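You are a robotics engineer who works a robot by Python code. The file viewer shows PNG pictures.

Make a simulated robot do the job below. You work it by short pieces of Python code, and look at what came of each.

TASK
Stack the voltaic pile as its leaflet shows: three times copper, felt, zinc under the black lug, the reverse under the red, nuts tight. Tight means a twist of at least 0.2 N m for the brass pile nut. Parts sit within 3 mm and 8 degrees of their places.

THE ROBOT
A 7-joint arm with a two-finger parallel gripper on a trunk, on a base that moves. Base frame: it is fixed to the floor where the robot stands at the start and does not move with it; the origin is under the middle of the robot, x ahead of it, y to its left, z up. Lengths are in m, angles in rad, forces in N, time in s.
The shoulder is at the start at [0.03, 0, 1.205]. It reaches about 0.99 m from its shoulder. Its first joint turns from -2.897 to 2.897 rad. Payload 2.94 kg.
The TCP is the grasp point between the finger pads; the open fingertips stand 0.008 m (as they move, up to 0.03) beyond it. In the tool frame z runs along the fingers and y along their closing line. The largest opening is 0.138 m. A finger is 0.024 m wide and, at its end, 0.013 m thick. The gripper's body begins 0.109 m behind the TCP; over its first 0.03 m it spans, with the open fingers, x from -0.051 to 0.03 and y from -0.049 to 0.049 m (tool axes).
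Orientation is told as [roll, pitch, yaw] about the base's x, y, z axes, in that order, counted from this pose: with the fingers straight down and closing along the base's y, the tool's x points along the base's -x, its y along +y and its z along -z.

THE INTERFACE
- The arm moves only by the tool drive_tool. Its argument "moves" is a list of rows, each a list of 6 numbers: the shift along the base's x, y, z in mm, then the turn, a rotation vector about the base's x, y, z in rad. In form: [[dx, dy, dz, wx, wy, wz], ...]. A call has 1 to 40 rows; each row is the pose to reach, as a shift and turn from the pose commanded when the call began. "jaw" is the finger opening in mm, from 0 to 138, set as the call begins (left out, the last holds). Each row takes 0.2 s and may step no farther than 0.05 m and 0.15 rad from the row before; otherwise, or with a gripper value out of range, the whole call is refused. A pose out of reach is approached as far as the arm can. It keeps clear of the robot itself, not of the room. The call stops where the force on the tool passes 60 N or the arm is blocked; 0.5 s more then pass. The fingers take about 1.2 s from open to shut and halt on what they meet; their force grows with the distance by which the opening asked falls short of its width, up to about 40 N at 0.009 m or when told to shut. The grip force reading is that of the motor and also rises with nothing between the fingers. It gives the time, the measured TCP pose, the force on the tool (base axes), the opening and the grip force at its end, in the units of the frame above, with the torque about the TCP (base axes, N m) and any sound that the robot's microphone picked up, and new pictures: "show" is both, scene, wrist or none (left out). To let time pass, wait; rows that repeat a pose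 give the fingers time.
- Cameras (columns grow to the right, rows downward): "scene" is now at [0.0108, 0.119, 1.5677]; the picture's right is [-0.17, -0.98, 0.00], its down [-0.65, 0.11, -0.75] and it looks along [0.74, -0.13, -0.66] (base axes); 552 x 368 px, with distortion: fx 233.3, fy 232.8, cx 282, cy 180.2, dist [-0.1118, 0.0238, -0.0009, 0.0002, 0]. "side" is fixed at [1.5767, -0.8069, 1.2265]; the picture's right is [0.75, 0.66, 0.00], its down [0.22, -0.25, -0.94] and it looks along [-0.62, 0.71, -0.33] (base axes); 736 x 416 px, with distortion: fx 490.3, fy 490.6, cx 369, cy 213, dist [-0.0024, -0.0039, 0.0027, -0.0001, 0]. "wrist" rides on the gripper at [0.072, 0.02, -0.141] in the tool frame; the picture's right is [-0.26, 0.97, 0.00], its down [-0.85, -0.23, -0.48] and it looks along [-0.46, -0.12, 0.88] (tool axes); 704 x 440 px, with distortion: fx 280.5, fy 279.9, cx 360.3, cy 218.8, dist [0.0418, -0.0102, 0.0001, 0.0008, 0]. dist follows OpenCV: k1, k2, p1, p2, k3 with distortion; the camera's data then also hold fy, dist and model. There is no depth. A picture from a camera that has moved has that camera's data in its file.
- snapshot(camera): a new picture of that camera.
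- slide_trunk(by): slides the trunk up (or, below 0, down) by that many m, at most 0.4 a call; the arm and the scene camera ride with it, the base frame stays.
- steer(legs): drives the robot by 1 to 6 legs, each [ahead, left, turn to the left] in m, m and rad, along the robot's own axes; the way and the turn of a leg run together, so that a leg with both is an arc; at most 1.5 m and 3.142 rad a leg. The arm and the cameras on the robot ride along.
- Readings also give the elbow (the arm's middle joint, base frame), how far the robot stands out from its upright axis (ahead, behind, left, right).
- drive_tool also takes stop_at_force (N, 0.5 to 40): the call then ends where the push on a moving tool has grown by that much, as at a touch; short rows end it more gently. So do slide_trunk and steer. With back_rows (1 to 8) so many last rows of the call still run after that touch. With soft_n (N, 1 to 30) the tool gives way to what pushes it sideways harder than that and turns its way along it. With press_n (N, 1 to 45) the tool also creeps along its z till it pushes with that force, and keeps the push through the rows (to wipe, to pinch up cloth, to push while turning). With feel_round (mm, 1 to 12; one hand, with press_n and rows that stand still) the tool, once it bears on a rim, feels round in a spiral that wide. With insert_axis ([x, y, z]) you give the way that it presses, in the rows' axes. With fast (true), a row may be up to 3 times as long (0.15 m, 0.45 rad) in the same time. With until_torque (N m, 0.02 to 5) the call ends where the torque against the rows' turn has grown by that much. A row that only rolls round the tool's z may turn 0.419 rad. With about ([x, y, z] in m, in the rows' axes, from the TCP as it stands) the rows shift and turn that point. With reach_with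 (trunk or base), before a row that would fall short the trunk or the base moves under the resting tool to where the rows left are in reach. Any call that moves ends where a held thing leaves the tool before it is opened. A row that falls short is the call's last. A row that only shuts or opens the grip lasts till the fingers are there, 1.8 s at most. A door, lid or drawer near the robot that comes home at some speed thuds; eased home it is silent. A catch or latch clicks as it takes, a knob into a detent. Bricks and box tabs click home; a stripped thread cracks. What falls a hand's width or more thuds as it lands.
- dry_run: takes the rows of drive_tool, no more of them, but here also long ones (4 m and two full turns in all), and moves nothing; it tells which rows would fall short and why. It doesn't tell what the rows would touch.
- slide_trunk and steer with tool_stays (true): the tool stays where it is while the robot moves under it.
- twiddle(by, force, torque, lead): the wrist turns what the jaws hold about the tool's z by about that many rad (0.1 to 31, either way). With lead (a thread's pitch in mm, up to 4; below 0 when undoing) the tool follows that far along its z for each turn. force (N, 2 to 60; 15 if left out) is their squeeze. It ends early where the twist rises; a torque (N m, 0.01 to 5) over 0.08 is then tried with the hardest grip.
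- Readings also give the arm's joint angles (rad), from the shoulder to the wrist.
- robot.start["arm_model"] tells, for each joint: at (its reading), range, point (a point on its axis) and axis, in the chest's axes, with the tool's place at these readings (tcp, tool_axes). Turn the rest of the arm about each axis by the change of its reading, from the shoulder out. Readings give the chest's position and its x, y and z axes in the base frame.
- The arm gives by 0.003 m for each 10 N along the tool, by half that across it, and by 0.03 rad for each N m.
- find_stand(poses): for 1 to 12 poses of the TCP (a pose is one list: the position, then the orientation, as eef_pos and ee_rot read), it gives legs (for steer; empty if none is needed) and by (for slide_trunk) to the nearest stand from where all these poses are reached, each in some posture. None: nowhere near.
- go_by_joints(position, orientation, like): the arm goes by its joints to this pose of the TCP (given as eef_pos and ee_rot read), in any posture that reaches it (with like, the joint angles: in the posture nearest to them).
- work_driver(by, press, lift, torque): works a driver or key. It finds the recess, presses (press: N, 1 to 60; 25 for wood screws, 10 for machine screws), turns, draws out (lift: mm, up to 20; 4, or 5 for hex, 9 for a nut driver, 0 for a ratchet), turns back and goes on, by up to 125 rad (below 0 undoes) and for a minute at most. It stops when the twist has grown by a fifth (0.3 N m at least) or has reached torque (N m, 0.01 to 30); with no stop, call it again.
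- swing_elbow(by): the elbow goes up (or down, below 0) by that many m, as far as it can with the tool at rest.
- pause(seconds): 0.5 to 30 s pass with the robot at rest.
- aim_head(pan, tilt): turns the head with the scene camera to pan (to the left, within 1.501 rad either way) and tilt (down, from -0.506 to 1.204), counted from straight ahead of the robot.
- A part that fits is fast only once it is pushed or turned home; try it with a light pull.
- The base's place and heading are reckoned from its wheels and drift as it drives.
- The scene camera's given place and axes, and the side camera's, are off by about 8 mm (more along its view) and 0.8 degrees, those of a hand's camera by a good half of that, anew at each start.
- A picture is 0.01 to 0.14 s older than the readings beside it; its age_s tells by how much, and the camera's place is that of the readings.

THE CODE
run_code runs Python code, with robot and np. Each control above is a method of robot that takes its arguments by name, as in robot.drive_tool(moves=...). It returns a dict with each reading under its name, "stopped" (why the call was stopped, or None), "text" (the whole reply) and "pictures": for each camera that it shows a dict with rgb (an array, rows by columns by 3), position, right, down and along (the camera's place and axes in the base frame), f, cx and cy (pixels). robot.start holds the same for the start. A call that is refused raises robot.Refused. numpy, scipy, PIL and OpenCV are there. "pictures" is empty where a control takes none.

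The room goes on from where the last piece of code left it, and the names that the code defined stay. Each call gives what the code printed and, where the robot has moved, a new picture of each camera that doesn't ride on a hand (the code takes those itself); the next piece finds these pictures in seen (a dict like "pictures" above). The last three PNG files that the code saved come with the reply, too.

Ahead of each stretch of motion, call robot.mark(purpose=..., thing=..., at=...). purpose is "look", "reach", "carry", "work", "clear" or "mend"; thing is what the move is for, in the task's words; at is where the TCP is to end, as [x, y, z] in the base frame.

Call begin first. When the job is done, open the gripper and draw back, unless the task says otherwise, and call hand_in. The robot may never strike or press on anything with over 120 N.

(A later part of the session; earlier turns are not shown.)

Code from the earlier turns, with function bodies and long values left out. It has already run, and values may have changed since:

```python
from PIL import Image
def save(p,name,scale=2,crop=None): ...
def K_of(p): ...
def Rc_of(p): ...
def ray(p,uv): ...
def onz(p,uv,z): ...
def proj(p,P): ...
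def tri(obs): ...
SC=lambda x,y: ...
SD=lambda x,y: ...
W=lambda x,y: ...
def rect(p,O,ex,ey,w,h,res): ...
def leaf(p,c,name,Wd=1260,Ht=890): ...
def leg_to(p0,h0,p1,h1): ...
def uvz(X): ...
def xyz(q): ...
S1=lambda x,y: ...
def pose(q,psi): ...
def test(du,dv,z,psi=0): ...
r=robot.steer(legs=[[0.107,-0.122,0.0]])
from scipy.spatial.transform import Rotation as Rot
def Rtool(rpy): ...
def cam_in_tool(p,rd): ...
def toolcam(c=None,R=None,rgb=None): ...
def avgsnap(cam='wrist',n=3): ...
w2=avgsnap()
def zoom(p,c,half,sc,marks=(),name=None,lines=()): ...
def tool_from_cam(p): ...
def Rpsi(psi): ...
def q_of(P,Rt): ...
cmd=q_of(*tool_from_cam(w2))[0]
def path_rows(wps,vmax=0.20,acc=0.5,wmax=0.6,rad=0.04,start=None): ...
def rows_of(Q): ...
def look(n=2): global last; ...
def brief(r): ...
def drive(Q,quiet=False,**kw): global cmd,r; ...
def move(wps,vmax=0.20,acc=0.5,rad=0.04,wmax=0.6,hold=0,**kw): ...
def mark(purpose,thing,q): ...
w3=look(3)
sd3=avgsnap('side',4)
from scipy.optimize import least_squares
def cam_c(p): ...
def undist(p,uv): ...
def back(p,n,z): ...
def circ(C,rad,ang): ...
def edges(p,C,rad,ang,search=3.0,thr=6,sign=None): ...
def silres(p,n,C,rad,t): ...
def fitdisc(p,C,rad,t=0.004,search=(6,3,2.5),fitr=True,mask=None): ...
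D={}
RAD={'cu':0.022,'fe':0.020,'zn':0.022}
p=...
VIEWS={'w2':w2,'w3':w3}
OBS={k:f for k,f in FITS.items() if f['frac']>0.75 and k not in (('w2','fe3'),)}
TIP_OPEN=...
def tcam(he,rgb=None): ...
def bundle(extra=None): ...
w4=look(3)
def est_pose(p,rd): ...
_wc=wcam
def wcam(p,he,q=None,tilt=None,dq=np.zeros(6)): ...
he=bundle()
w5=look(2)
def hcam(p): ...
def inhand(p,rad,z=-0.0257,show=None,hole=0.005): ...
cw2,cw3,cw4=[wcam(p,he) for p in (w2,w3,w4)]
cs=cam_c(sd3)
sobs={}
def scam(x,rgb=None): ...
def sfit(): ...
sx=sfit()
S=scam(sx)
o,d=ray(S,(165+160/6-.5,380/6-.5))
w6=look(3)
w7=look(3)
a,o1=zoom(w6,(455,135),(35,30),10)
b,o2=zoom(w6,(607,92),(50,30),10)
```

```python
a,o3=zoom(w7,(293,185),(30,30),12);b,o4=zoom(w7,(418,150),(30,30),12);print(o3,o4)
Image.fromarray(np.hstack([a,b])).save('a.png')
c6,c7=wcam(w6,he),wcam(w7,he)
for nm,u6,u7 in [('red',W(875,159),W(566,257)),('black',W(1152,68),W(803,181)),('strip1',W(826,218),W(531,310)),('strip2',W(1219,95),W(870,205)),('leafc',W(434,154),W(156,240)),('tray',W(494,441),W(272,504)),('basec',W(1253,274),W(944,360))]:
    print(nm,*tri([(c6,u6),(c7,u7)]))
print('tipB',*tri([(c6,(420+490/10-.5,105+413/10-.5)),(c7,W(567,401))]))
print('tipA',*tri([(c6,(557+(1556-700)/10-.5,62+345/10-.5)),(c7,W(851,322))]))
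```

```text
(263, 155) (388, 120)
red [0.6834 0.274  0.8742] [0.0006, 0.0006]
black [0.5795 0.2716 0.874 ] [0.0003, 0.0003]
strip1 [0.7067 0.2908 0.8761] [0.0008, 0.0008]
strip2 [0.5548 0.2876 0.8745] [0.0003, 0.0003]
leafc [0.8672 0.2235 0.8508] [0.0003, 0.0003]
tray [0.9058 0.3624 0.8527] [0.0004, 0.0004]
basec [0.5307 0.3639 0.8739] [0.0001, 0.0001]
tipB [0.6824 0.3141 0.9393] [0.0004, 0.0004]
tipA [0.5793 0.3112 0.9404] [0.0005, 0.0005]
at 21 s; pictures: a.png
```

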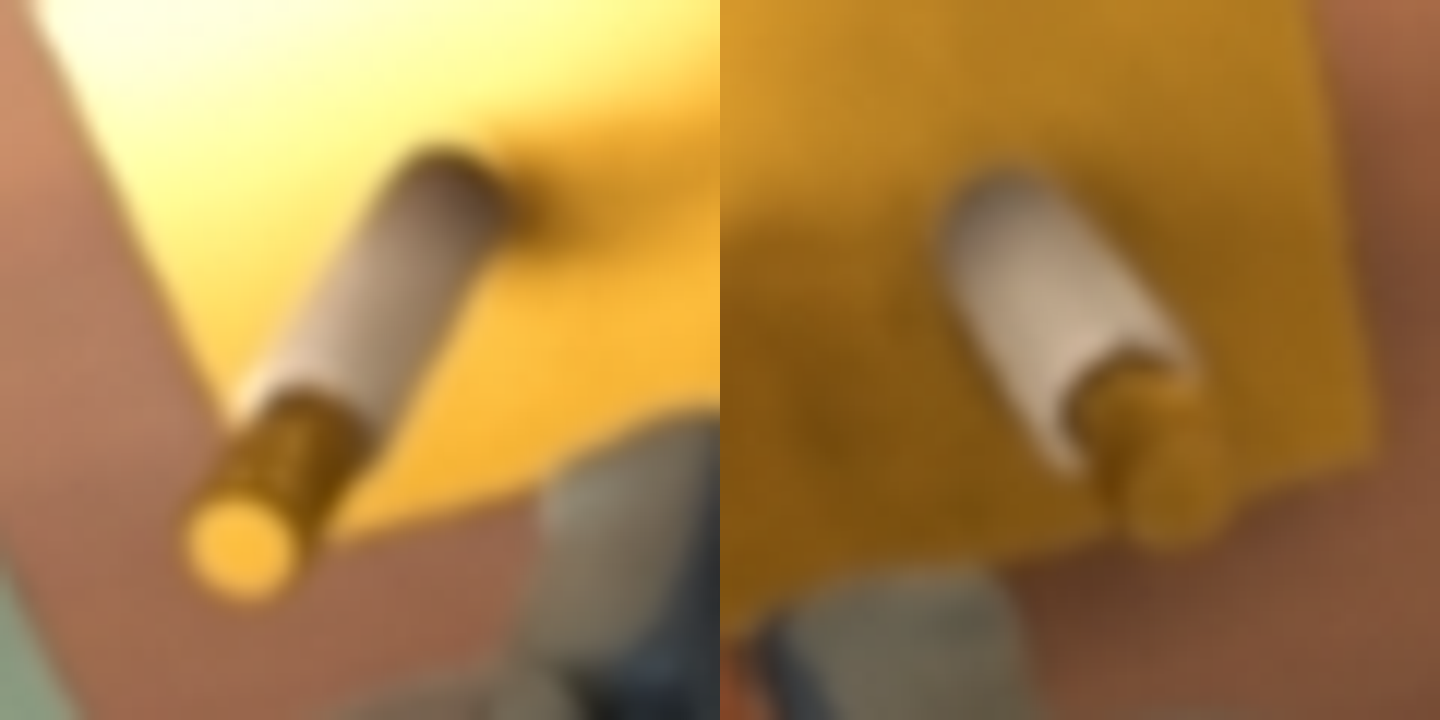

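```python
VIEWS['w6']=w6;VIEWS['w7']=w7
for v,ks in (('w6',('fe1','zn1','zn2')),):
    for k in ks:
        f=fitdisc(wcam(VIEWS[v],he),D[k],RAD[k[:2]]);print(v,k,f['C']-D[k],f['r'],f['frac'])
        if f['frac']>0.7: OBS[v,k]=f
def blob(p,C,rad):
    f=fitdisc(p,C,rad,t=0,search=(3,2,2));return f
PT={}
for nm,C in (('red',(0.6834,0.274,0.874)),('black',(0.5795,0.2716,0.874))):
    for v in ('w6','w7'):
        c=wcam(VIEWS[v],he);f=blob(c,C,0.008);print(nm,v,f['C'],f['r'],f['frac']);PT[v,nm]=(proj(c,f['C'])[0],0.15)
PT['w6','tipB']=(np.array((420+490/10-.5,105+413/10-.5)),0.3);PT['w7','tipB']=(np.array((263+243/12-.5,155+548/12-.5)),0.2)
PT['w6','tipA']=(np.array((557+856/10-.5,62+345/10-.5)),0.5);PT['w7','tipA']=(np.array((388+458/12-.5,120+497/12-.5)),0.3)
PT['w6','trayFL']=(np.array(W(494,441)),0.7);PT['w7','trayFL']=(np.array(W(272,504)),0.7);PT['w3','trayFL']=(np.array(W(865,556)),0.7)
P0={'red':np.array((0.6834,0.274,0.874)),'black':np.array((0.5795,0.2716,0.874)),'tipA':np.array([0.5793,0.3112,0.94]),'tipB':np.array([0.6824,0.3141,0.94]),'trayFL':np.array([0.9058,0.3624,0.855])}
DQ={}
def bundle():
    vs=sorted({k[0] for k in OBS}|{k[0] for k in PT});ds=sorted({k[1] for k in OBS});ps=sorted(P0)
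    n1=6+6*len(vs);n2=n1+2*len(ds);n3=n2+3*len(ps)
    x0=np.r_[he,np.zeros(6*len(vs)),np.concatenate([D[k][:2] for k in ds]),np.concatenate([P0[k] for k in ps]),0.867,0,0.022,0.020,0.004,0.0002,0.012]
    def f(x,show=False):
        h=x[:6];dq=x[6:n1].reshape(-1,6);xy=x[n1:n2].reshape(-1,2);PP=dict(zip(ps,x[n2:n3].reshape(-1,3)));z,dzf,r1,r2,t,bias,hw=x[-7:]
        out=[h[:3]/0.004,h[3:]/0.008,(dq/np.array([.0004,.0004,.0004,.0012,.0012,.0012])).ravel(),[dzf/0.001,(t-.004)/0.001,bias/0.001,(hw-0.0115)/0.0005,(PP['tipA'][2]-PP['tipB'][2])/0.0001,(PP['red'][2]-PP['black'][2])/0.0001]]
        cams={v:wcam(VIEWS[v],h,dq=dq[i]) for i,v in enumerate(vs)}
        for (v,k),o in OBS.items():
            fe=k[:2]=='fe';C=np.r_[xy[ds.index(k)],z+(dzf if fe else 0)]
            dist=np.linalg.norm(C-cams[v]['position'])
            e=silres(cams[v],o['n'],C,(r2 if fe else r1)+bias*dist/0.35,t)/dist*280
            out.append(e/1.0)
        for (v,k),(uv,sg) in PT.items():
            e=proj(cams[v],PP[k])[0]-uv;out.append(e/sg)
            if show: print(v,k,e.round(2),end=' | ')
        tp=[(sx*hw,sy*0.069,0.008) for sx in (1,-1) for sy in (1,-1)]
        et=(proj(tcam(h),tp)-TIP_OPEN).ravel();out.append(et/0.8)
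        if show: print('\ntips',et)
        return np.concatenate(out)
    so=least_squares(f,x0,x_scale=0.001,loss='soft_l1',f_scale=2);x=so.x;f(x,True)
    sd=np.sqrt(np.diag(np.linalg.inv(so.jac.T@so.jac)))
    print('he',x[:6],'sd',sd[:6]);print('z,dzf,r1,r2,t,bias,hw',x[-7:],sd[-7:]);print('dq',vs,x[6:n1].reshape(-1,6))
    for k,c in zip(ds,x[n1:n2].reshape(-1,2)): D[k]=np.r_[c,x[-7]]
    for k,c in zip(ps,x[n2:n3].reshape(-1,3)): P0[k]=c
    for v,d in zip(vs,x[6:n1].reshape(-1,6)): DQ[v]=d
    return x[:6]
he=bundle();print(D);print(P0)
inhand(w7,0.022,z=0.867-0.8927);
c=wcam(w7,he,dq=DQ['w7']);an=np.linspace(0,2*np.pi,40)
L=[]
for k in ('tipA','tipB'):
    for z,rr in ((0.875,0.005),(0.922,0.005),(P0[k][2],0.0033)): L.append(proj(c,circ((*P0[k][:2],z),rr,an)))
a,o3=zoom(w7,(293,185),(30,30),12,lines=L);b,o4=zoom(w7,(418,150),(30,30),12,lines=L)
Image.fromarray(np.hstack([a,b])).save('a.png')
```

```text
w6 fe1 [0.0004 0.0009 0.    ] 0.02045823866611589 1.0
w6 zn1 [0.0003 0.0003 0.    ] 0.0220634140655803 0.9722222222222222
w6 zn2 [0.0004 0.0005 0.    ] 0.02193575621052493 0.9444444444444444
red w6 [0.6832 0.2739 0.874 ] 0.008794231591745456 1.0
red w7 [0.6837 0.2746 0.874 ] 0.008452344810052704 1.0
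black w6 [0.5797 0.2716 0.874 ] 0.008940131063469988 1.0
black w7 [0.5795 0.2722 0.874 ] 0.008983801644467777 1.0
w6 red [-0.08  0.03] | w7 red [ 0.09 -0.06] | w6 black [ 0.06 -0.07] | w7 black [-0.06  0.1 ] | w6 tipB [0.2  0.03] | w7 tipB [-0.09  0.01] | w6 tipA [-0.27  0.65] | w7 tipA [ 0.11 -0.31] | w6 trayFL [0.11 0.32] | w7 trayFL [-0.15  0.21] | w3 trayFL [ 0.05 -0.84] | 
tips [-0.3743 -0.7672  0.5825  0.9329  0.137  -0.5437 -0.3766  0.6124]
he [ 0.0002 -0.0025 -0.0025 -0.0009  0.0049 -0.001 ] sd [0.0005 0.0004 0.0006 0.0013 0.0018 0.0016]
z,dzf,r1,r2,t,bias,hw [ 0.8666 -0.0002  0.0222  0.0206  0.0031 -0.0002  0.0117] [0.0008 0.0003 0.0001 0.0001 0.0003 0.0001 0.0003]
dq ['w2', 'w3', 'w4', 'w6', 'w7'] [[-0.0001 -0.0001  0.     -0.0002  0.0001 -0.0005]
 [ 0.0001  0.0002 -0.0003 -0.     -0.0002  0.0005]
 [ 0.0001 -0.0001  0.0002 -0.      0.0002 -0.    ]
 [-0.0001  0.0001  0.0003 -0.0004  0.0006 -0.0004]
 [ 0.0001 -0.0002 -0.0002  0.0004 -0.0002 -0.0002]]
{'cu1': array([0.9519, 0.1219, 0.8666]), 'cu2': array([1.027 , 0.1212, 0.8666]), 'cu3': array([1.1028, 0.1197, 0.8666]), 'cu4': array([1.1787, 0.1183, 0.8666]), 'cu5': array([1.2545, 0.117 , 0.8666]), 'cu6': array([1.3305, 0.1157, 0.8666]), 'fe1': array([0.9521, 0.1874, 0.8666]), 'fe2': array([1.0286, 0.1858, 0.8666]), 'fe3': array([1.1045, 0.1854, 0.8666]), 'fe4': array([1.18  , 0.1833, 0.8666]), 'fe5': array([1.2559, 0.1819, 0.8666]), 'fe6': array([1.3318, 0.1806, 0.8666]), 'zn1': array([0.9533, 0.2528, 0.8666]), 'zn2': array([1.0293, 0.2513, 0.8666]), 'zn3': array([1.1052, 0.2499, 0.867 ]), 'zn4': array([1.1809, 0.2488, 0.867 ]), 'zn6': array([1.3333, 0.2461, 0.867 ])}
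{'red': array([0.6831, 0.2741, 0.8753]), 'black': array([0.5797, 0.272 , 0.8753]), 'tipA': array([0.5788, 0.3118, 0.9403]), 'tipB': array([0.6823, 0.3138, 0.9403]), 'trayFL': array([0.9051, 0.3617, 0.8535])}
inhand rim [0.31 0.06] r 22.01 0.93 hole [0.38 0.1 ] 5.69 1.0
at 21 s; pictures: a.png
```

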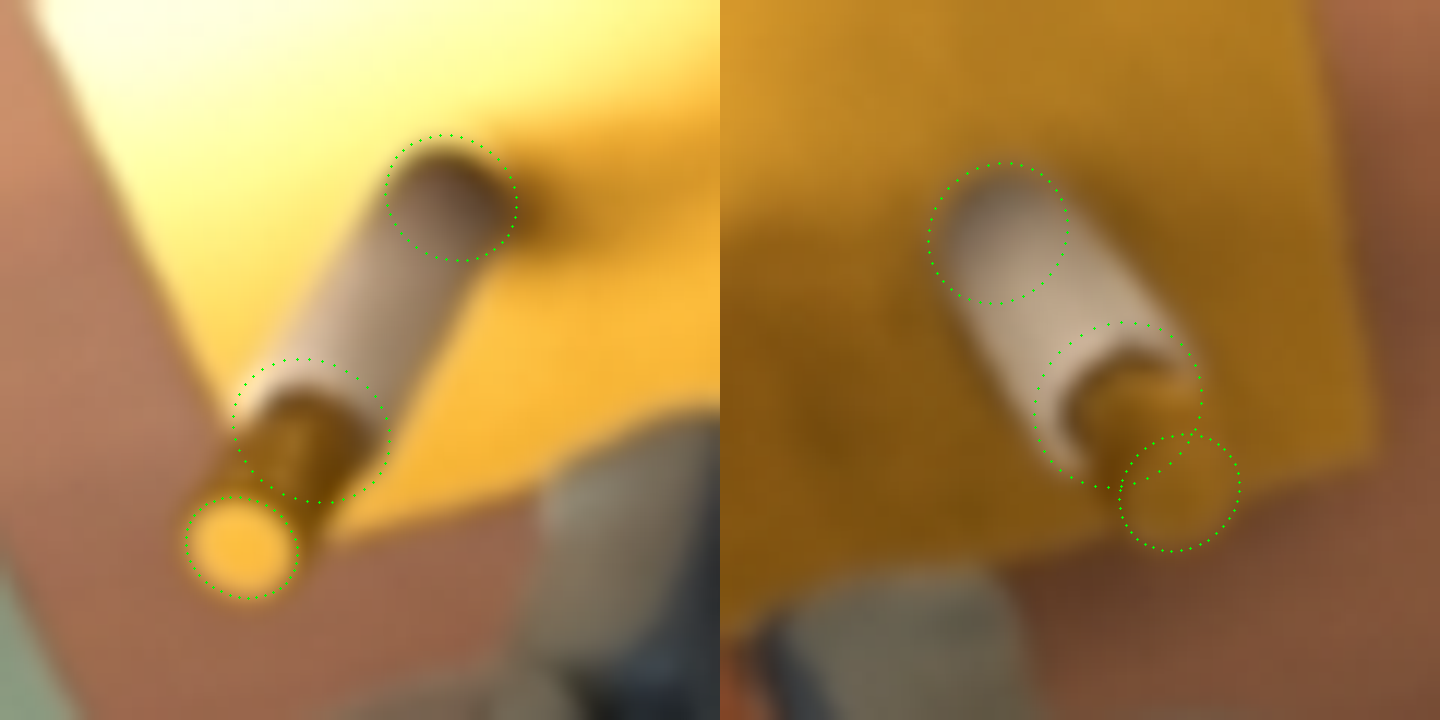

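```python
ROD={'A':P0['tipA'][:2].copy(),'B':P0['tipB'][:2].copy()}
def resync():
    global cmd
    p=look(1);est_pose(p,r);cmd=p['qe'].copy();return p
def down(xy,z1,step=0.002,force=4,psi=None,**kw):
    n=max(1,int(np.ceil(abs(cmd[2]-z1)/step)))
    T=np.array([xy[0],xy[1],z1,cmd[3] if psi is None else psi])
    Q=[np.r_[T[:2],cmd[2]+(z1-cmd[2])*(i+1)/n,T[3]] for i in range(n)]
    return drive(Q,stop_at_force=force,**kw)
tA=np.array([0.5789,0.3125])
move([(*tA,0.98,0),(*tA,0.974,0)],vmax=0.12,acc=0.3,rad=0.006)
down(tA,0.962,step=0.0015,force=3)
w8=look(3);est_pose(w8,r);print(cmd,w8['qe'],w8['te'])
f,h=inhand(w8,0.022,z=-0.026)
c=hcam(w8)
zoom(w8,(363,198),(24,20),25,name='a.png',lines=[proj(c,circ(f['C'],0.0055,an)),proj(c,circ((*f['C'][:2],0.9403-w8['qe'][2]),0.0033,an))]);
```

```text
t 23.0 stop None pos [0.5779 0.3123 0.9739] F [ 0.8  0.6 -0.9] T [-0.    0.02  0.01] w 0.0437 g 17.8 elbow [0.713 0.004 1.347] []
t 25.1 stop None pos [0.5793 0.3117 0.9618] F [-0.3 -0.1  0. ] T [ 0.01  0.03 -0.02] w 0.0437 g 17.9 elbow [0.71  0.005 1.342] []
[0.5789 0.3125 0.962  0.    ] [ 0.5794  0.3122  0.9615 -0.0005] [-0.0013 -0.    ]
inhand rim [0.35 0.33] r 22.16 0.85 hole [0.35 0.41] 5.67 0.88
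at 25 s; pictures: scene, side, a.png
```

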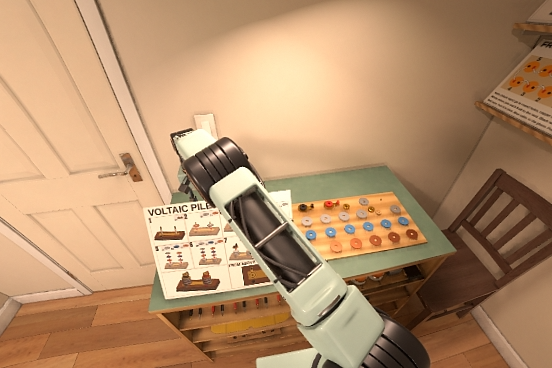

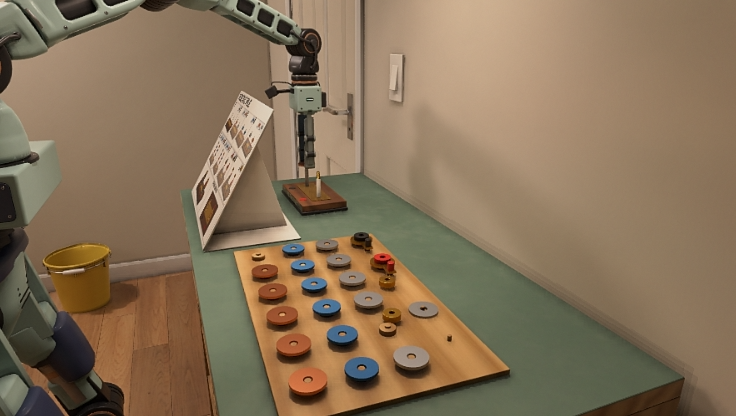

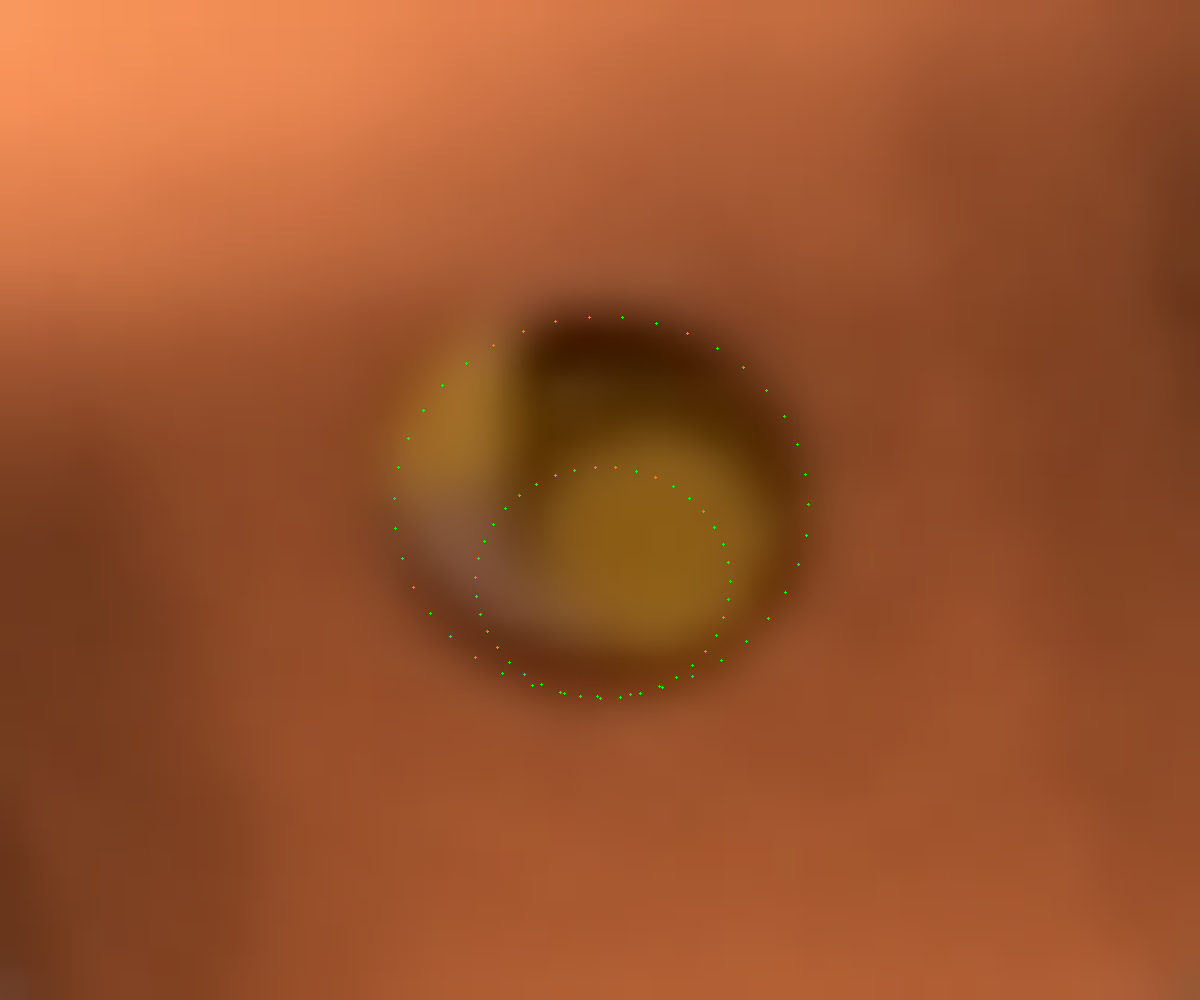

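```python
def locate(p,verbose=True):
    c=wcam(p,he);ob=[]
    for nm in ('red','black'):
        f=fitdisc(c,P0[nm],0.0088,t=0,search=(4,2.5,2))
        if f and f['frac']>0.6 and abs(f['r']-0.0088)<0.0008: ob.append((P0[nm],proj(c,f['C'])[0]))
    def g(d): 
        cc=wcam(p,he,dq=d);return np.r_[d/np.array([.0006,.0006,.0005,.0012,.0012,.0015]),np.concatenate([(proj(cc,P)[0]-uv)/0.15 for P,uv in ob]+[np.zeros(0)])]
    so=least_squares(g,np.zeros(6),x_scale=.001);p['dq']=so.x
    p['ql']=p['qe']+so.x[[0,1,2,5]];p['tl']=p['te']+so.x[3:5]
    if verbose: print('locate n',len(ob),'dq',(so.x*1000).round(2),'q-cmd',((p['ql']-cmd)*1000).round(2))
    return len(ob)
def hand2world(p,X): return p['ql'][:3]+Rot.from_rotvec([*p['tl'],0]).apply(Rot.from_euler('z',p['ql'][3]).apply(X))
locate(w8)
print('disc',hand2world(w8,f['C']),'rod',ROD['A'])
tipuv=(339+655/25-.5,178+537/25-.5)
c=wcam(w8,he,dq=w8['dq']);print('tip seen',onz(c,tipuv,0.9403))
print(robot.snapshot(camera='wrist').keys())
save(w8,'c.png',2)
```

```text
locate n 2 dq [ 0.67  0.28 -0.26  0.15  0.06 -0.52] q-cmd [ 1.15 -0.05 -0.75 -1.  ]
disc [0.5804 0.3127 0.9352] rod [0.5788 0.3118]
tip seen [0.5787 0.3117 0.9403]
dict_keys(['stopped', 'text', 'taken', 'pictures'])
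at 25 s; pictures: c.png
```

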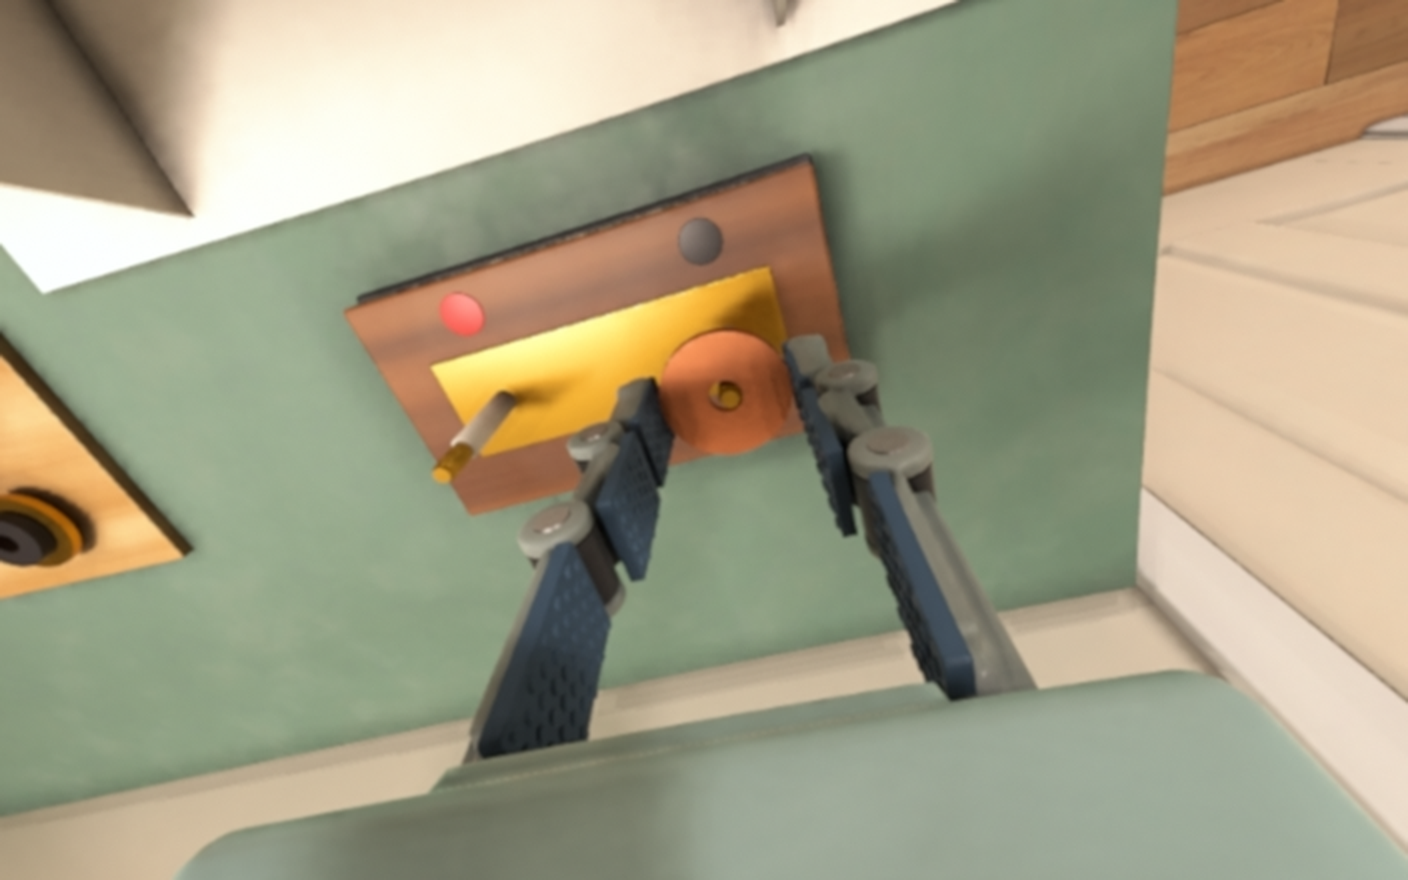

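```python
corr=ROD['A']-hand2world(w8,f['C'])[:2]
xy=cmd[:2]+corr;print(xy)
zs=np.r_[np.arange(0.960,0.9459,-0.002),np.arange(0.942,0.9119,-0.005),np.arange(0.9105,0.9029,-0.001)]
drive([np.r_[xy,z,0] for z in zs],stop_at_force=3)
w9=look(2);est_pose(w9,r);locate(w9);print(w9['ql'])
f,h=inhand(w9,0.022,z=-0.026)
print('disc',hand2world(w9,f['C']),'rod',ROD['A'])
zoom(w9,(365,190),(90,70),7,name='a.png')
sd=avgsnap('side',3);zoom(sd,(313,185),(40,35),14,name='b.png');
```

```text
[0.5773 0.3116]
STOPPED t: 29.9
eef_pos: [0.6565, 0.0136, 0.9076]
ee_rot: [-0.002, 0.0, 1.095]
wrist_force: [-0.9, 1.4, 1.2]
torque: [-0.03, 0.04, -0.01]
width: 0.0437
grip_force: 18.1
joint angles: [-0.595, 1.171, -0.239, 0.909, 0.248, 1.087, 0.38]
elbow: [0.6341, -0.3085, 1.3154]
joints allow a turn about the tool's z of: [2.793, -3.84]
trunk travel left (down, up): [-0.425, 0.029]
robot x, y, heading: [0.6525, -0.6783, 1.094]
stands out: [0.669, 0.283, 0.363, 0.283]
chest position: [0.6527, -0.6807, 1.2041]
chest axes: [[0.4595, 0.8882, 0.0], [-0.8882, 0.4595, 0.0], [0.0, 0.0, 1.0]]
head pan, tilt: [-0.175, 0.716]
stopped in row 22: the force on the tool changed by as much as was asked; the commanded pose now lies on the row's line, as far along as the tool got
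locate n 2 dq [ 0.36 -0.33  0.2  -0.09 -0.03 -1.41] q-cmd [ 0.78  0.55  4.11 -0.36]
[ 0.5781  0.3121  0.9076 -0.0004]
inhand rim [0.22 0.28] r 22.16 0.85 hole [0.51 0.3 ] 5.69 0.58
disc [0.5783 0.3124 0.8816] rod [0.5788 0.3118]
at 30 s; pictures: scene, side, a.png, b.png
```

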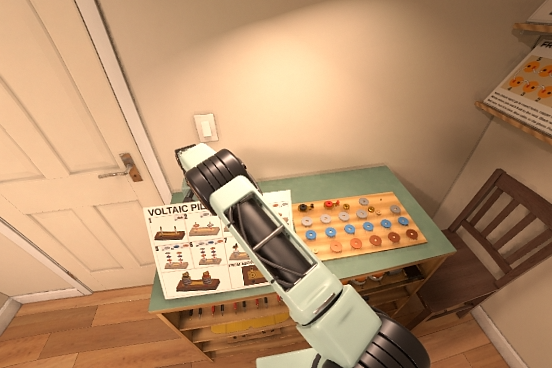

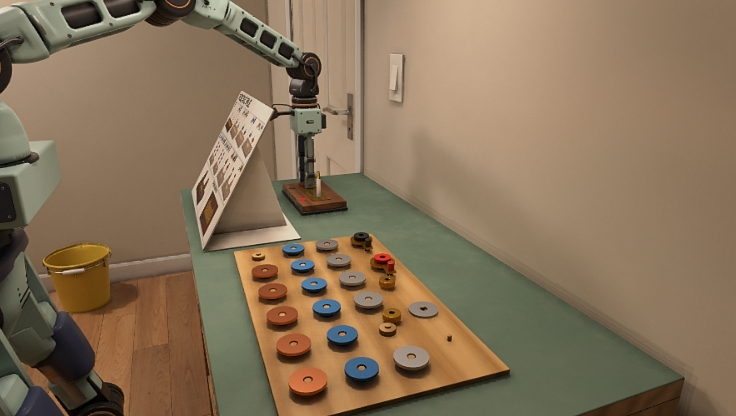

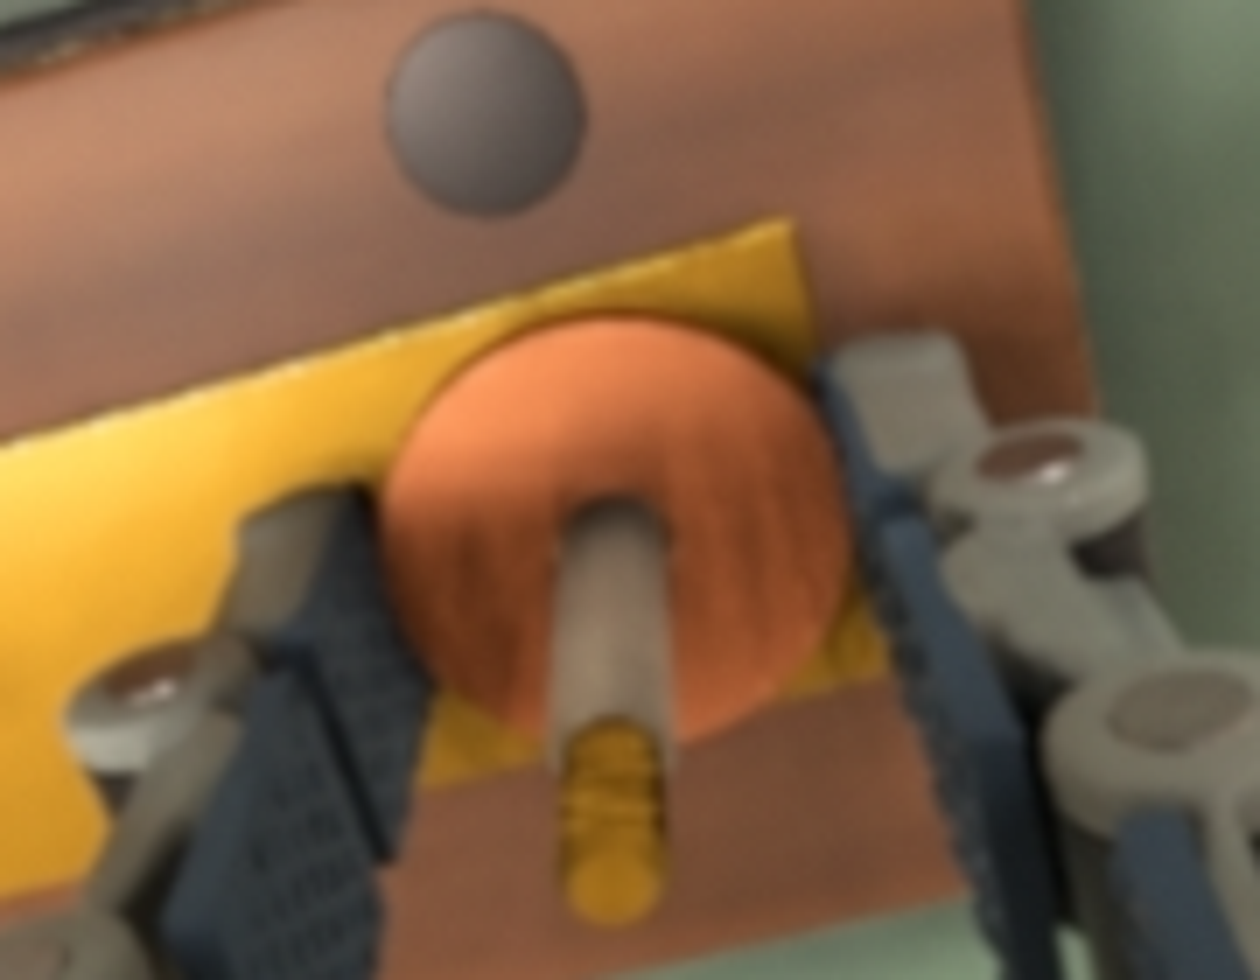

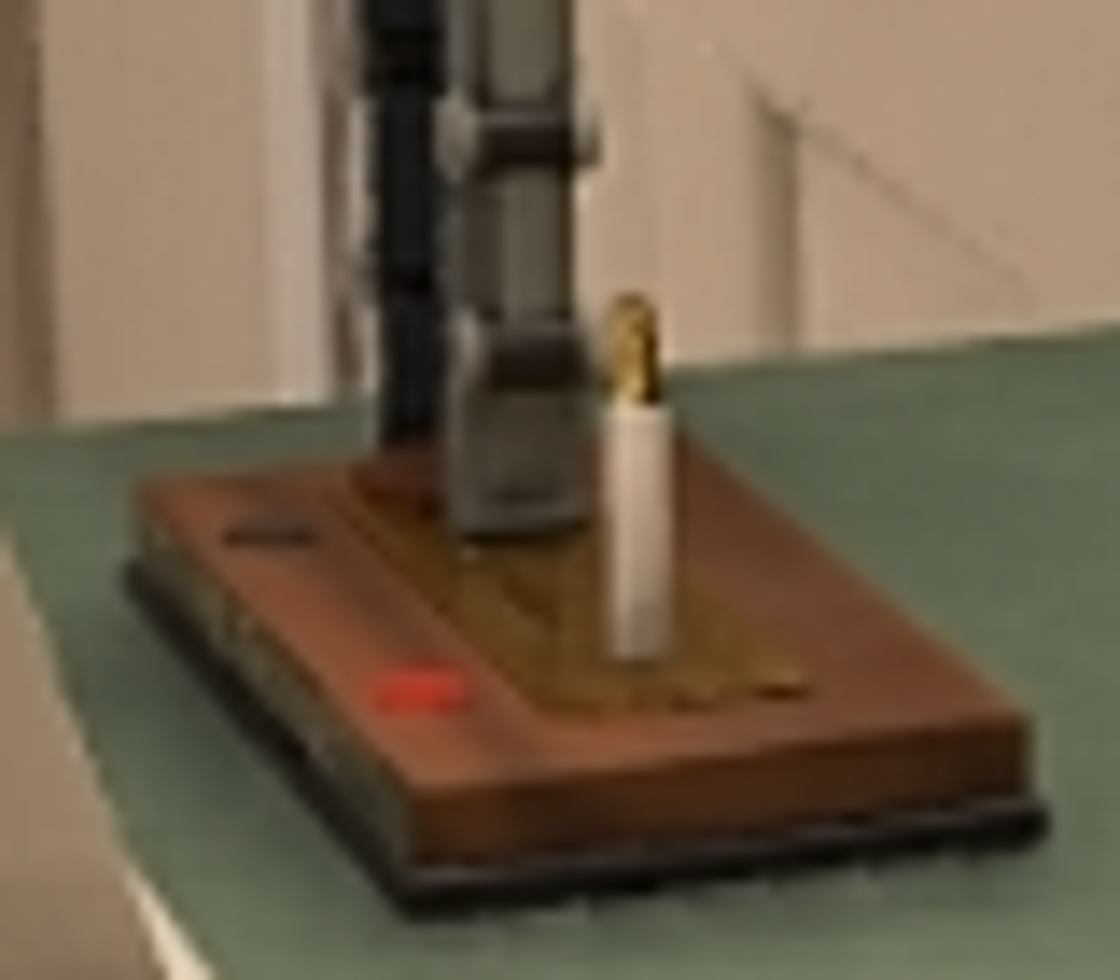

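```python
cmd=np.r_[xy,w9['ql'][2],0.]
HP=np.array([(x,y,z) for x in (-.05,.05) for y in (-.03,0,.051) for z in (.109,.14,.18)]+[(x,y,z) for x in (-.045,-.02,.0) for y in (-.096,-.06) for z in (.125,.15,.18)]+[(x,y,z) for x in (-.05,.05) for y in (-.015,.015) for z in (-.03,0.02,.06)]+[(.04*np.cos(a),.04*np.sin(a),z) for a in np.arange(0,6.28,.785) for z in (.2,.24)])
TRI=np.array([(0.03,0.85),(0.183,1.114),(0.226,0.85)])
def leafdist(X):
    p=X[:,1:];dm=np.full(len(X),9.);ins=np.ones(len(X),bool)
    for i in range(3):
        a,b=TRI[i],TRI[(i+1)%3];t=np.clip((p-a)@(b-a)/((b-a)@(b-a)),0,1);dm=np.minimum(dm,np.linalg.norm(p-a-t[:,None]*(b-a),axis=1))
        ins&=((b-a)[0]*(p-a)[:,1]-(b-a)[1]*(p-a)[:,0])<0
    dm[ins]=0;return np.hypot(dm,np.maximum(0,np.maximum(X[:,0]-0.870,0.44-X[:,0])))
def clearance(Q):
    Q=np.array(Q);Q=np.vstack([Q,(Q[1:]+Q[:-1])/2]) if len(Q)>1 else Q
    return min(leafdist(q[:3]+Rot.from_euler('z',q[3]).apply(HP)).min() for q in Q)
def safe_move(wps,vmax=0.25,acc=0.6,rad=0.04,wmax=0.7,pre=0,**kw):
    Q=[cmd.copy()]*pre+list(path_rows(wps,vmax=min(vmax,0.245),acc=acc,rad=rad,wmax=wmax))
    cl=clearance(Q);assert cl>0.02,cl
    return drive(Q,**kw)
ZT=0.988
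def release(thing,jaw,ztop=0.975):
    mark('clear',thing,(cmd[0],cmd[1],ztop))
    safe_move([(cmd[0],cmd[1],ztop,cmd[3])],pre=1,jaw=jaw,quiet=True)
def via(T):
    if T[1]>0.28: return [(T[0],T[1],0.96,0)],[0.04]
    if T[0]<1.0: return [(0.93,0.315,0.985,0),(T[0],T[1],0.945,0)],[0.06,0.035]
    return [(0.92,0.315,0.985,0),(T[0],T[1],0.945,0)],[0.08,0.035]
ZG=0.8932
NAME={'cu':'copper disc','fe':'felt disc','zn':'zinc disc'}
GRIP={'cu':38.5,'zn':38.5,'fe':35.5}
def reach(k,zg=None,jaw=None):
    T=D[k][:2]-np.array([0.0005,0.0003]);zg=ZG if zg is None else zg
    mark('reach',NAME[k[:2]],(*T,zg))
    w,rd=via(T)
    kw={} if jaw is None else dict(jaw=jaw)
    safe_move([(cmd[0],cmd[1],ZT,0)]+w+[(*T,zg,0)],rad=[0.013]+rd,**kw)
    p=look(2);est_pose(p,r)
    f=fitdisc(hcam(p),(0,0,D[k][2]-p['qe'][2]),RAD[k[:2]]+(0.0005 if k[:2]=='fe' else 0),search=(5,3,2),mask=lambda a:(np.abs(np.cos(a))<0.95))
    print(k,'off mm',(f['C']*1000).round(2),'r',round(f['r']*1000,2),round(f['frac'],2),'z',p['qe'][2])
    return p,f
release('copper disc on the black-dot rod',54)
p,f=reach('zn1')
zoom(p,(365,200),(80,55),8,name='a.png',lines=[f['e']])
sd=avgsnap('side',2);zoom(sd,(313,190),(40,35),14,name='b.png');
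```

```text
Traceback (most recent call last):
  File "code26", line 39, in <module>
    release('copper disc on the black-dot rod',54)
    ~~~~~~~^^^^^^^^^^^^^^^^^^^^^^^^^^^^^^^^^^^^^^^
  File "code26", line 21, in release
    safe_move([(cmd[0],cmd[1],ztop,cmd[3])],pre=1,jaw=jaw,quiet=True)
    ~~~~~~~~~^^^^^^^^^^^^^^^^^^^^^^^^^^^^^^^^^^^^^^^^^^^^^^^^^^^^^^^^
  File "code26", line 16, in safe_move
    cl=clearance(Q);assert cl>0.02,cl
                           ^^^^^^^
AssertionError: 0.019085207748537714
at 30 s; pictures: none, as the robot has not moved
```

```python
TRI=np.array([(0.03,0.85),(0.16,1.07),(0.226,0.85)])
_ld=leafdist
def leafdist(X):
    p=X[:,1:];a,b=np.array((0.03,0.85)),np.array((0.183,1.114));t=np.clip((p-a)@(b-a)/((b-a)@(b-a)),0,1)
    d=np.hypot(np.linalg.norm(p-a-t[:,None]*(b-a),axis=1),np.maximum(0,np.maximum(X[:,0]-0.870,0.44-X[:,0])))
    return np.minimum(d,_ld(X))
for k in D:
    T=D[k][:2];w,rd=via(T)
    Q=path_rows([(0.578,0.312,ZT,0)]+w+[(*T,ZG,0)],rad=[0.013]+rd,start=(0.578,0.312,0.975,0));print(k,round(clearance(Q),3),end='; ')
release('copper disc on the black-dot rod',54)
p,f=reach('zn1')
zoom(p,(365,200),(80,55),8,name='a.png',lines=[f['e']])
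sd=avgsnap('side',2);zoom(sd,(313,190),(40,35),14,name='b.png');
```

```text
cu1 0.014; cu2 0.014; cu3 0.021; cu4 0.024; cu5 0.026; cu6 0.028; fe1 0.018; fe2 0.02; fe3 0.026; fe4 0.028; fe5 0.03; fe6 0.031; zn1 0.023; zn2 0.028; zn3 0.031; zn4 0.032; zn6 0.033; t 34.5 stop None pos [0.9519 0.2537 0.8934] F [-0.4 -0.2 -0.5] T [-0.02  0.01  0.02] w 0.0536 g 0.1 elbow [0.884 0.016 1.416] []
zn1 off mm [  1.68  -0.86 -26.37] r 22.12 1.0 z 0.8929839524727997
at 34 s; pictures: scene, side, a.png, b.png
```

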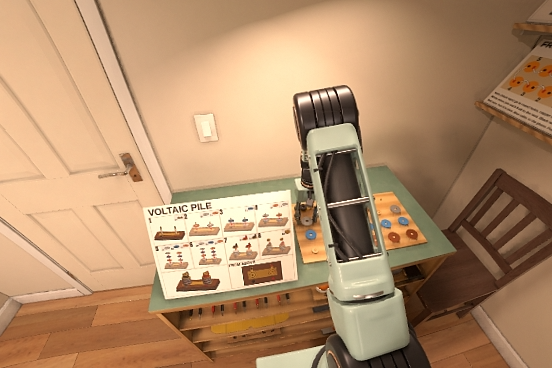

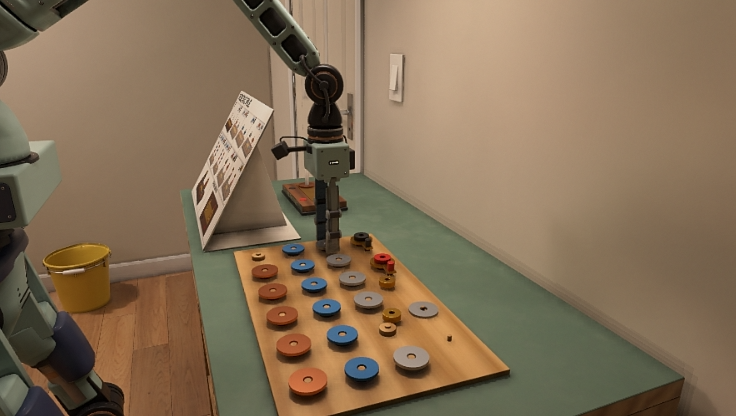

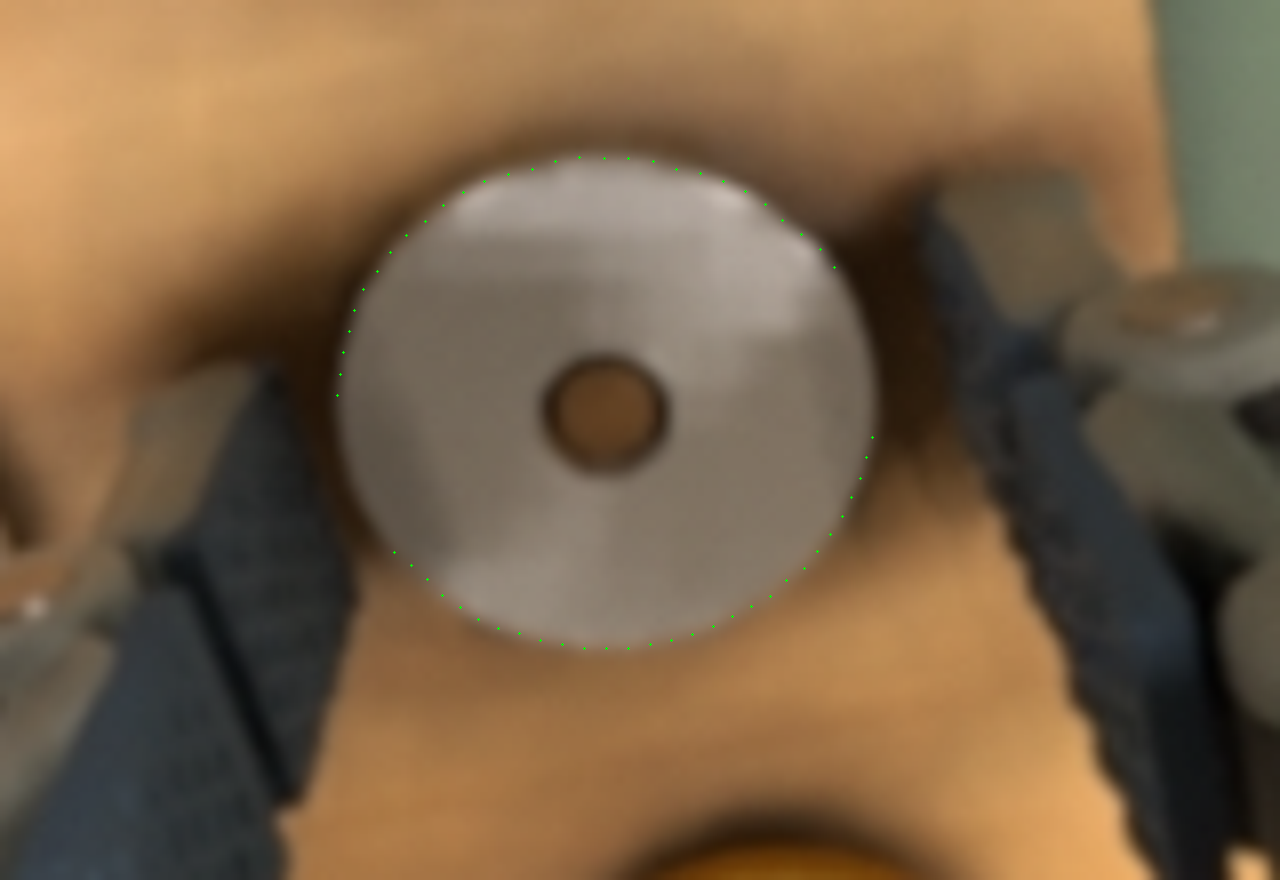

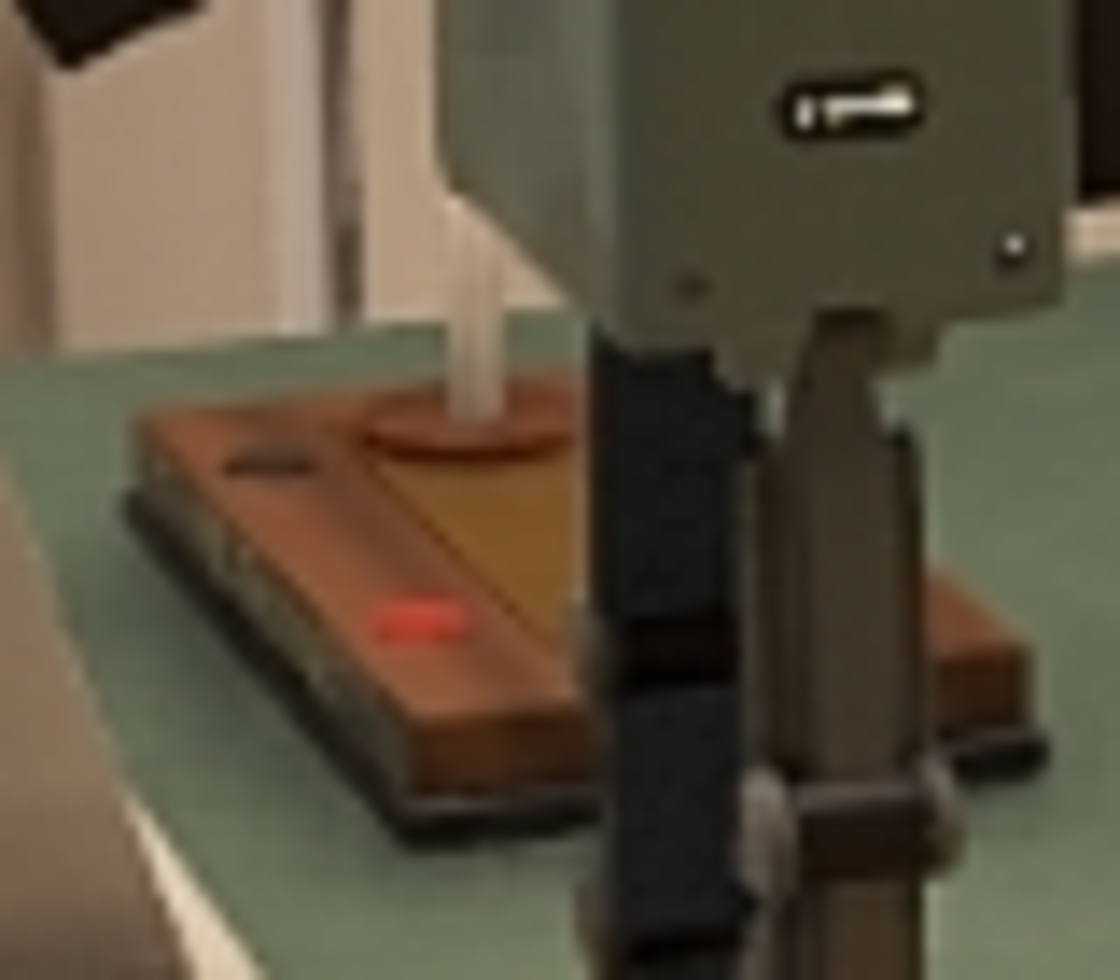

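```python
def via(T):
    if T[1]>0.28: return [(T[0],T[1],0.975,0)],[0.05]
    if T[0]<1.0: return [(0.958,0.322,0.988,0),(T[0],T[1],0.945,0)],[0.06,0.035]
    if T[0]<1.07: return [(0.96,0.32,0.988,0),(T[0],T[1],0.945,0)],[0.07,0.035]
    return [(0.95,0.318,0.988,0),(T[0],T[1],0.945,0)],[0.09,0.035]
for k in D:
    T=D[k][:2];w,rd=via(T)
    Q=path_rows([(0.578,0.312,ZT,0)]+w+[(*T,ZG,0)],rad=[0.013]+rd,start=(0.578,0.312,0.975,0));print(k,round(clearance(Q),3),end='; ')
HAND0=np.array([0.0003,0.0])
def grip(k,f,jaw=None):
    d=f['C'][:2]-HAND0
    assert np.abs(d).max()<0.004 and f['frac']>0.6,(d,f['frac'])
    q=cmd.copy();q[:2]+=d
    drive([q,q,q],jaw=GRIP[k[:2]] if jaw is None else jaw)
    assert r['grip_force']>8 and abs(r['width']-2*RAD[k[:2]])<0.003
OFF={'A':np.array([0.0010,0.0001]),'B':np.array([0.0007,0.0001])}
ZH=0.975
def carry(k,rod,zh=ZH,zdisc=-0.026):
    T=ROD[rod]-HAND0-OFF[rod]
    mark('carry',NAME[k[:2]]+' to the rod at the '+('black' if rod=='A' else 'red')+' dot',(*T,TOP[rod]+0.0305))
    w,rd=via(cmd[:2])
    safe_move(w[::-1]+[(*T,ZT+0.003,0),(*T,zh,0)],rad=rd[::-1]+[0.014])
    return check(k,rod,zdisc)
def check(k,rod,zdisc=-0.026):
    p=look(2);est_pose(p,r);n=locate(p)
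    f=fitdisc(hcam(p),(0,0,zdisc),RAD[k[:2]]+(0.0005 if k[:2]=='fe' else 0),search=(4,2.5,2),mask=lambda a:(np.abs(np.cos(a))<0.93))
    e=ROD[rod]-hand2world(p,f['C'])[:2]
    print('inhand',(f['C'][:2]*1000).round(2),'r',round(f['r']*1000,2),round(f['frac'],2),'rod-disc mm',(e*1000).round(2))
    return p,f,e
TOP={'A':0.881,'B':0.877}
grip('zn1',f)
p,f,e=carry('zn1','B')
save(p,'c.png',2)
```

```text
cu1 0.032; cu2 0.033; cu3 0.03; cu4 0.032; cu5 0.033; cu6 0.033; fe1 0.032; fe2 0.033; fe3 0.032; fe4 0.033; fe5 0.033; fe6 0.033; zn1 0.033; zn2 0.033; zn3 0.033; zn4 0.033; zn6 0.033; t 35.4 stop None pos [0.9516 0.253  0.8933] F [-0.6  0.4  1. ] T [ 0.   -0.02  0.01] w 0.044 g 19.1 elbow [0.888 0.014 1.414] ['mean force: [0.15, -0.07, 0.23]']
t 38.1 stop None pos [0.6826 0.3126 0.9753] F [-1.  -0.1 -0.7] T [-0.01  0.02  0.01] w 0.044 g 19.7 elbow [0.755 0.001 1.394] []
locate n 2 dq [-0.14  0.03  0.4  -0.08  0.4  -1.7 ] q-cmd [ 0.6  -1.38  0.49 -1.56]
inhand [ 0.37 -0.49] r 21.59 0.85 rod-disc mm [0.16 1.97]
at 38 s; pictures: scene, side, c.png
```

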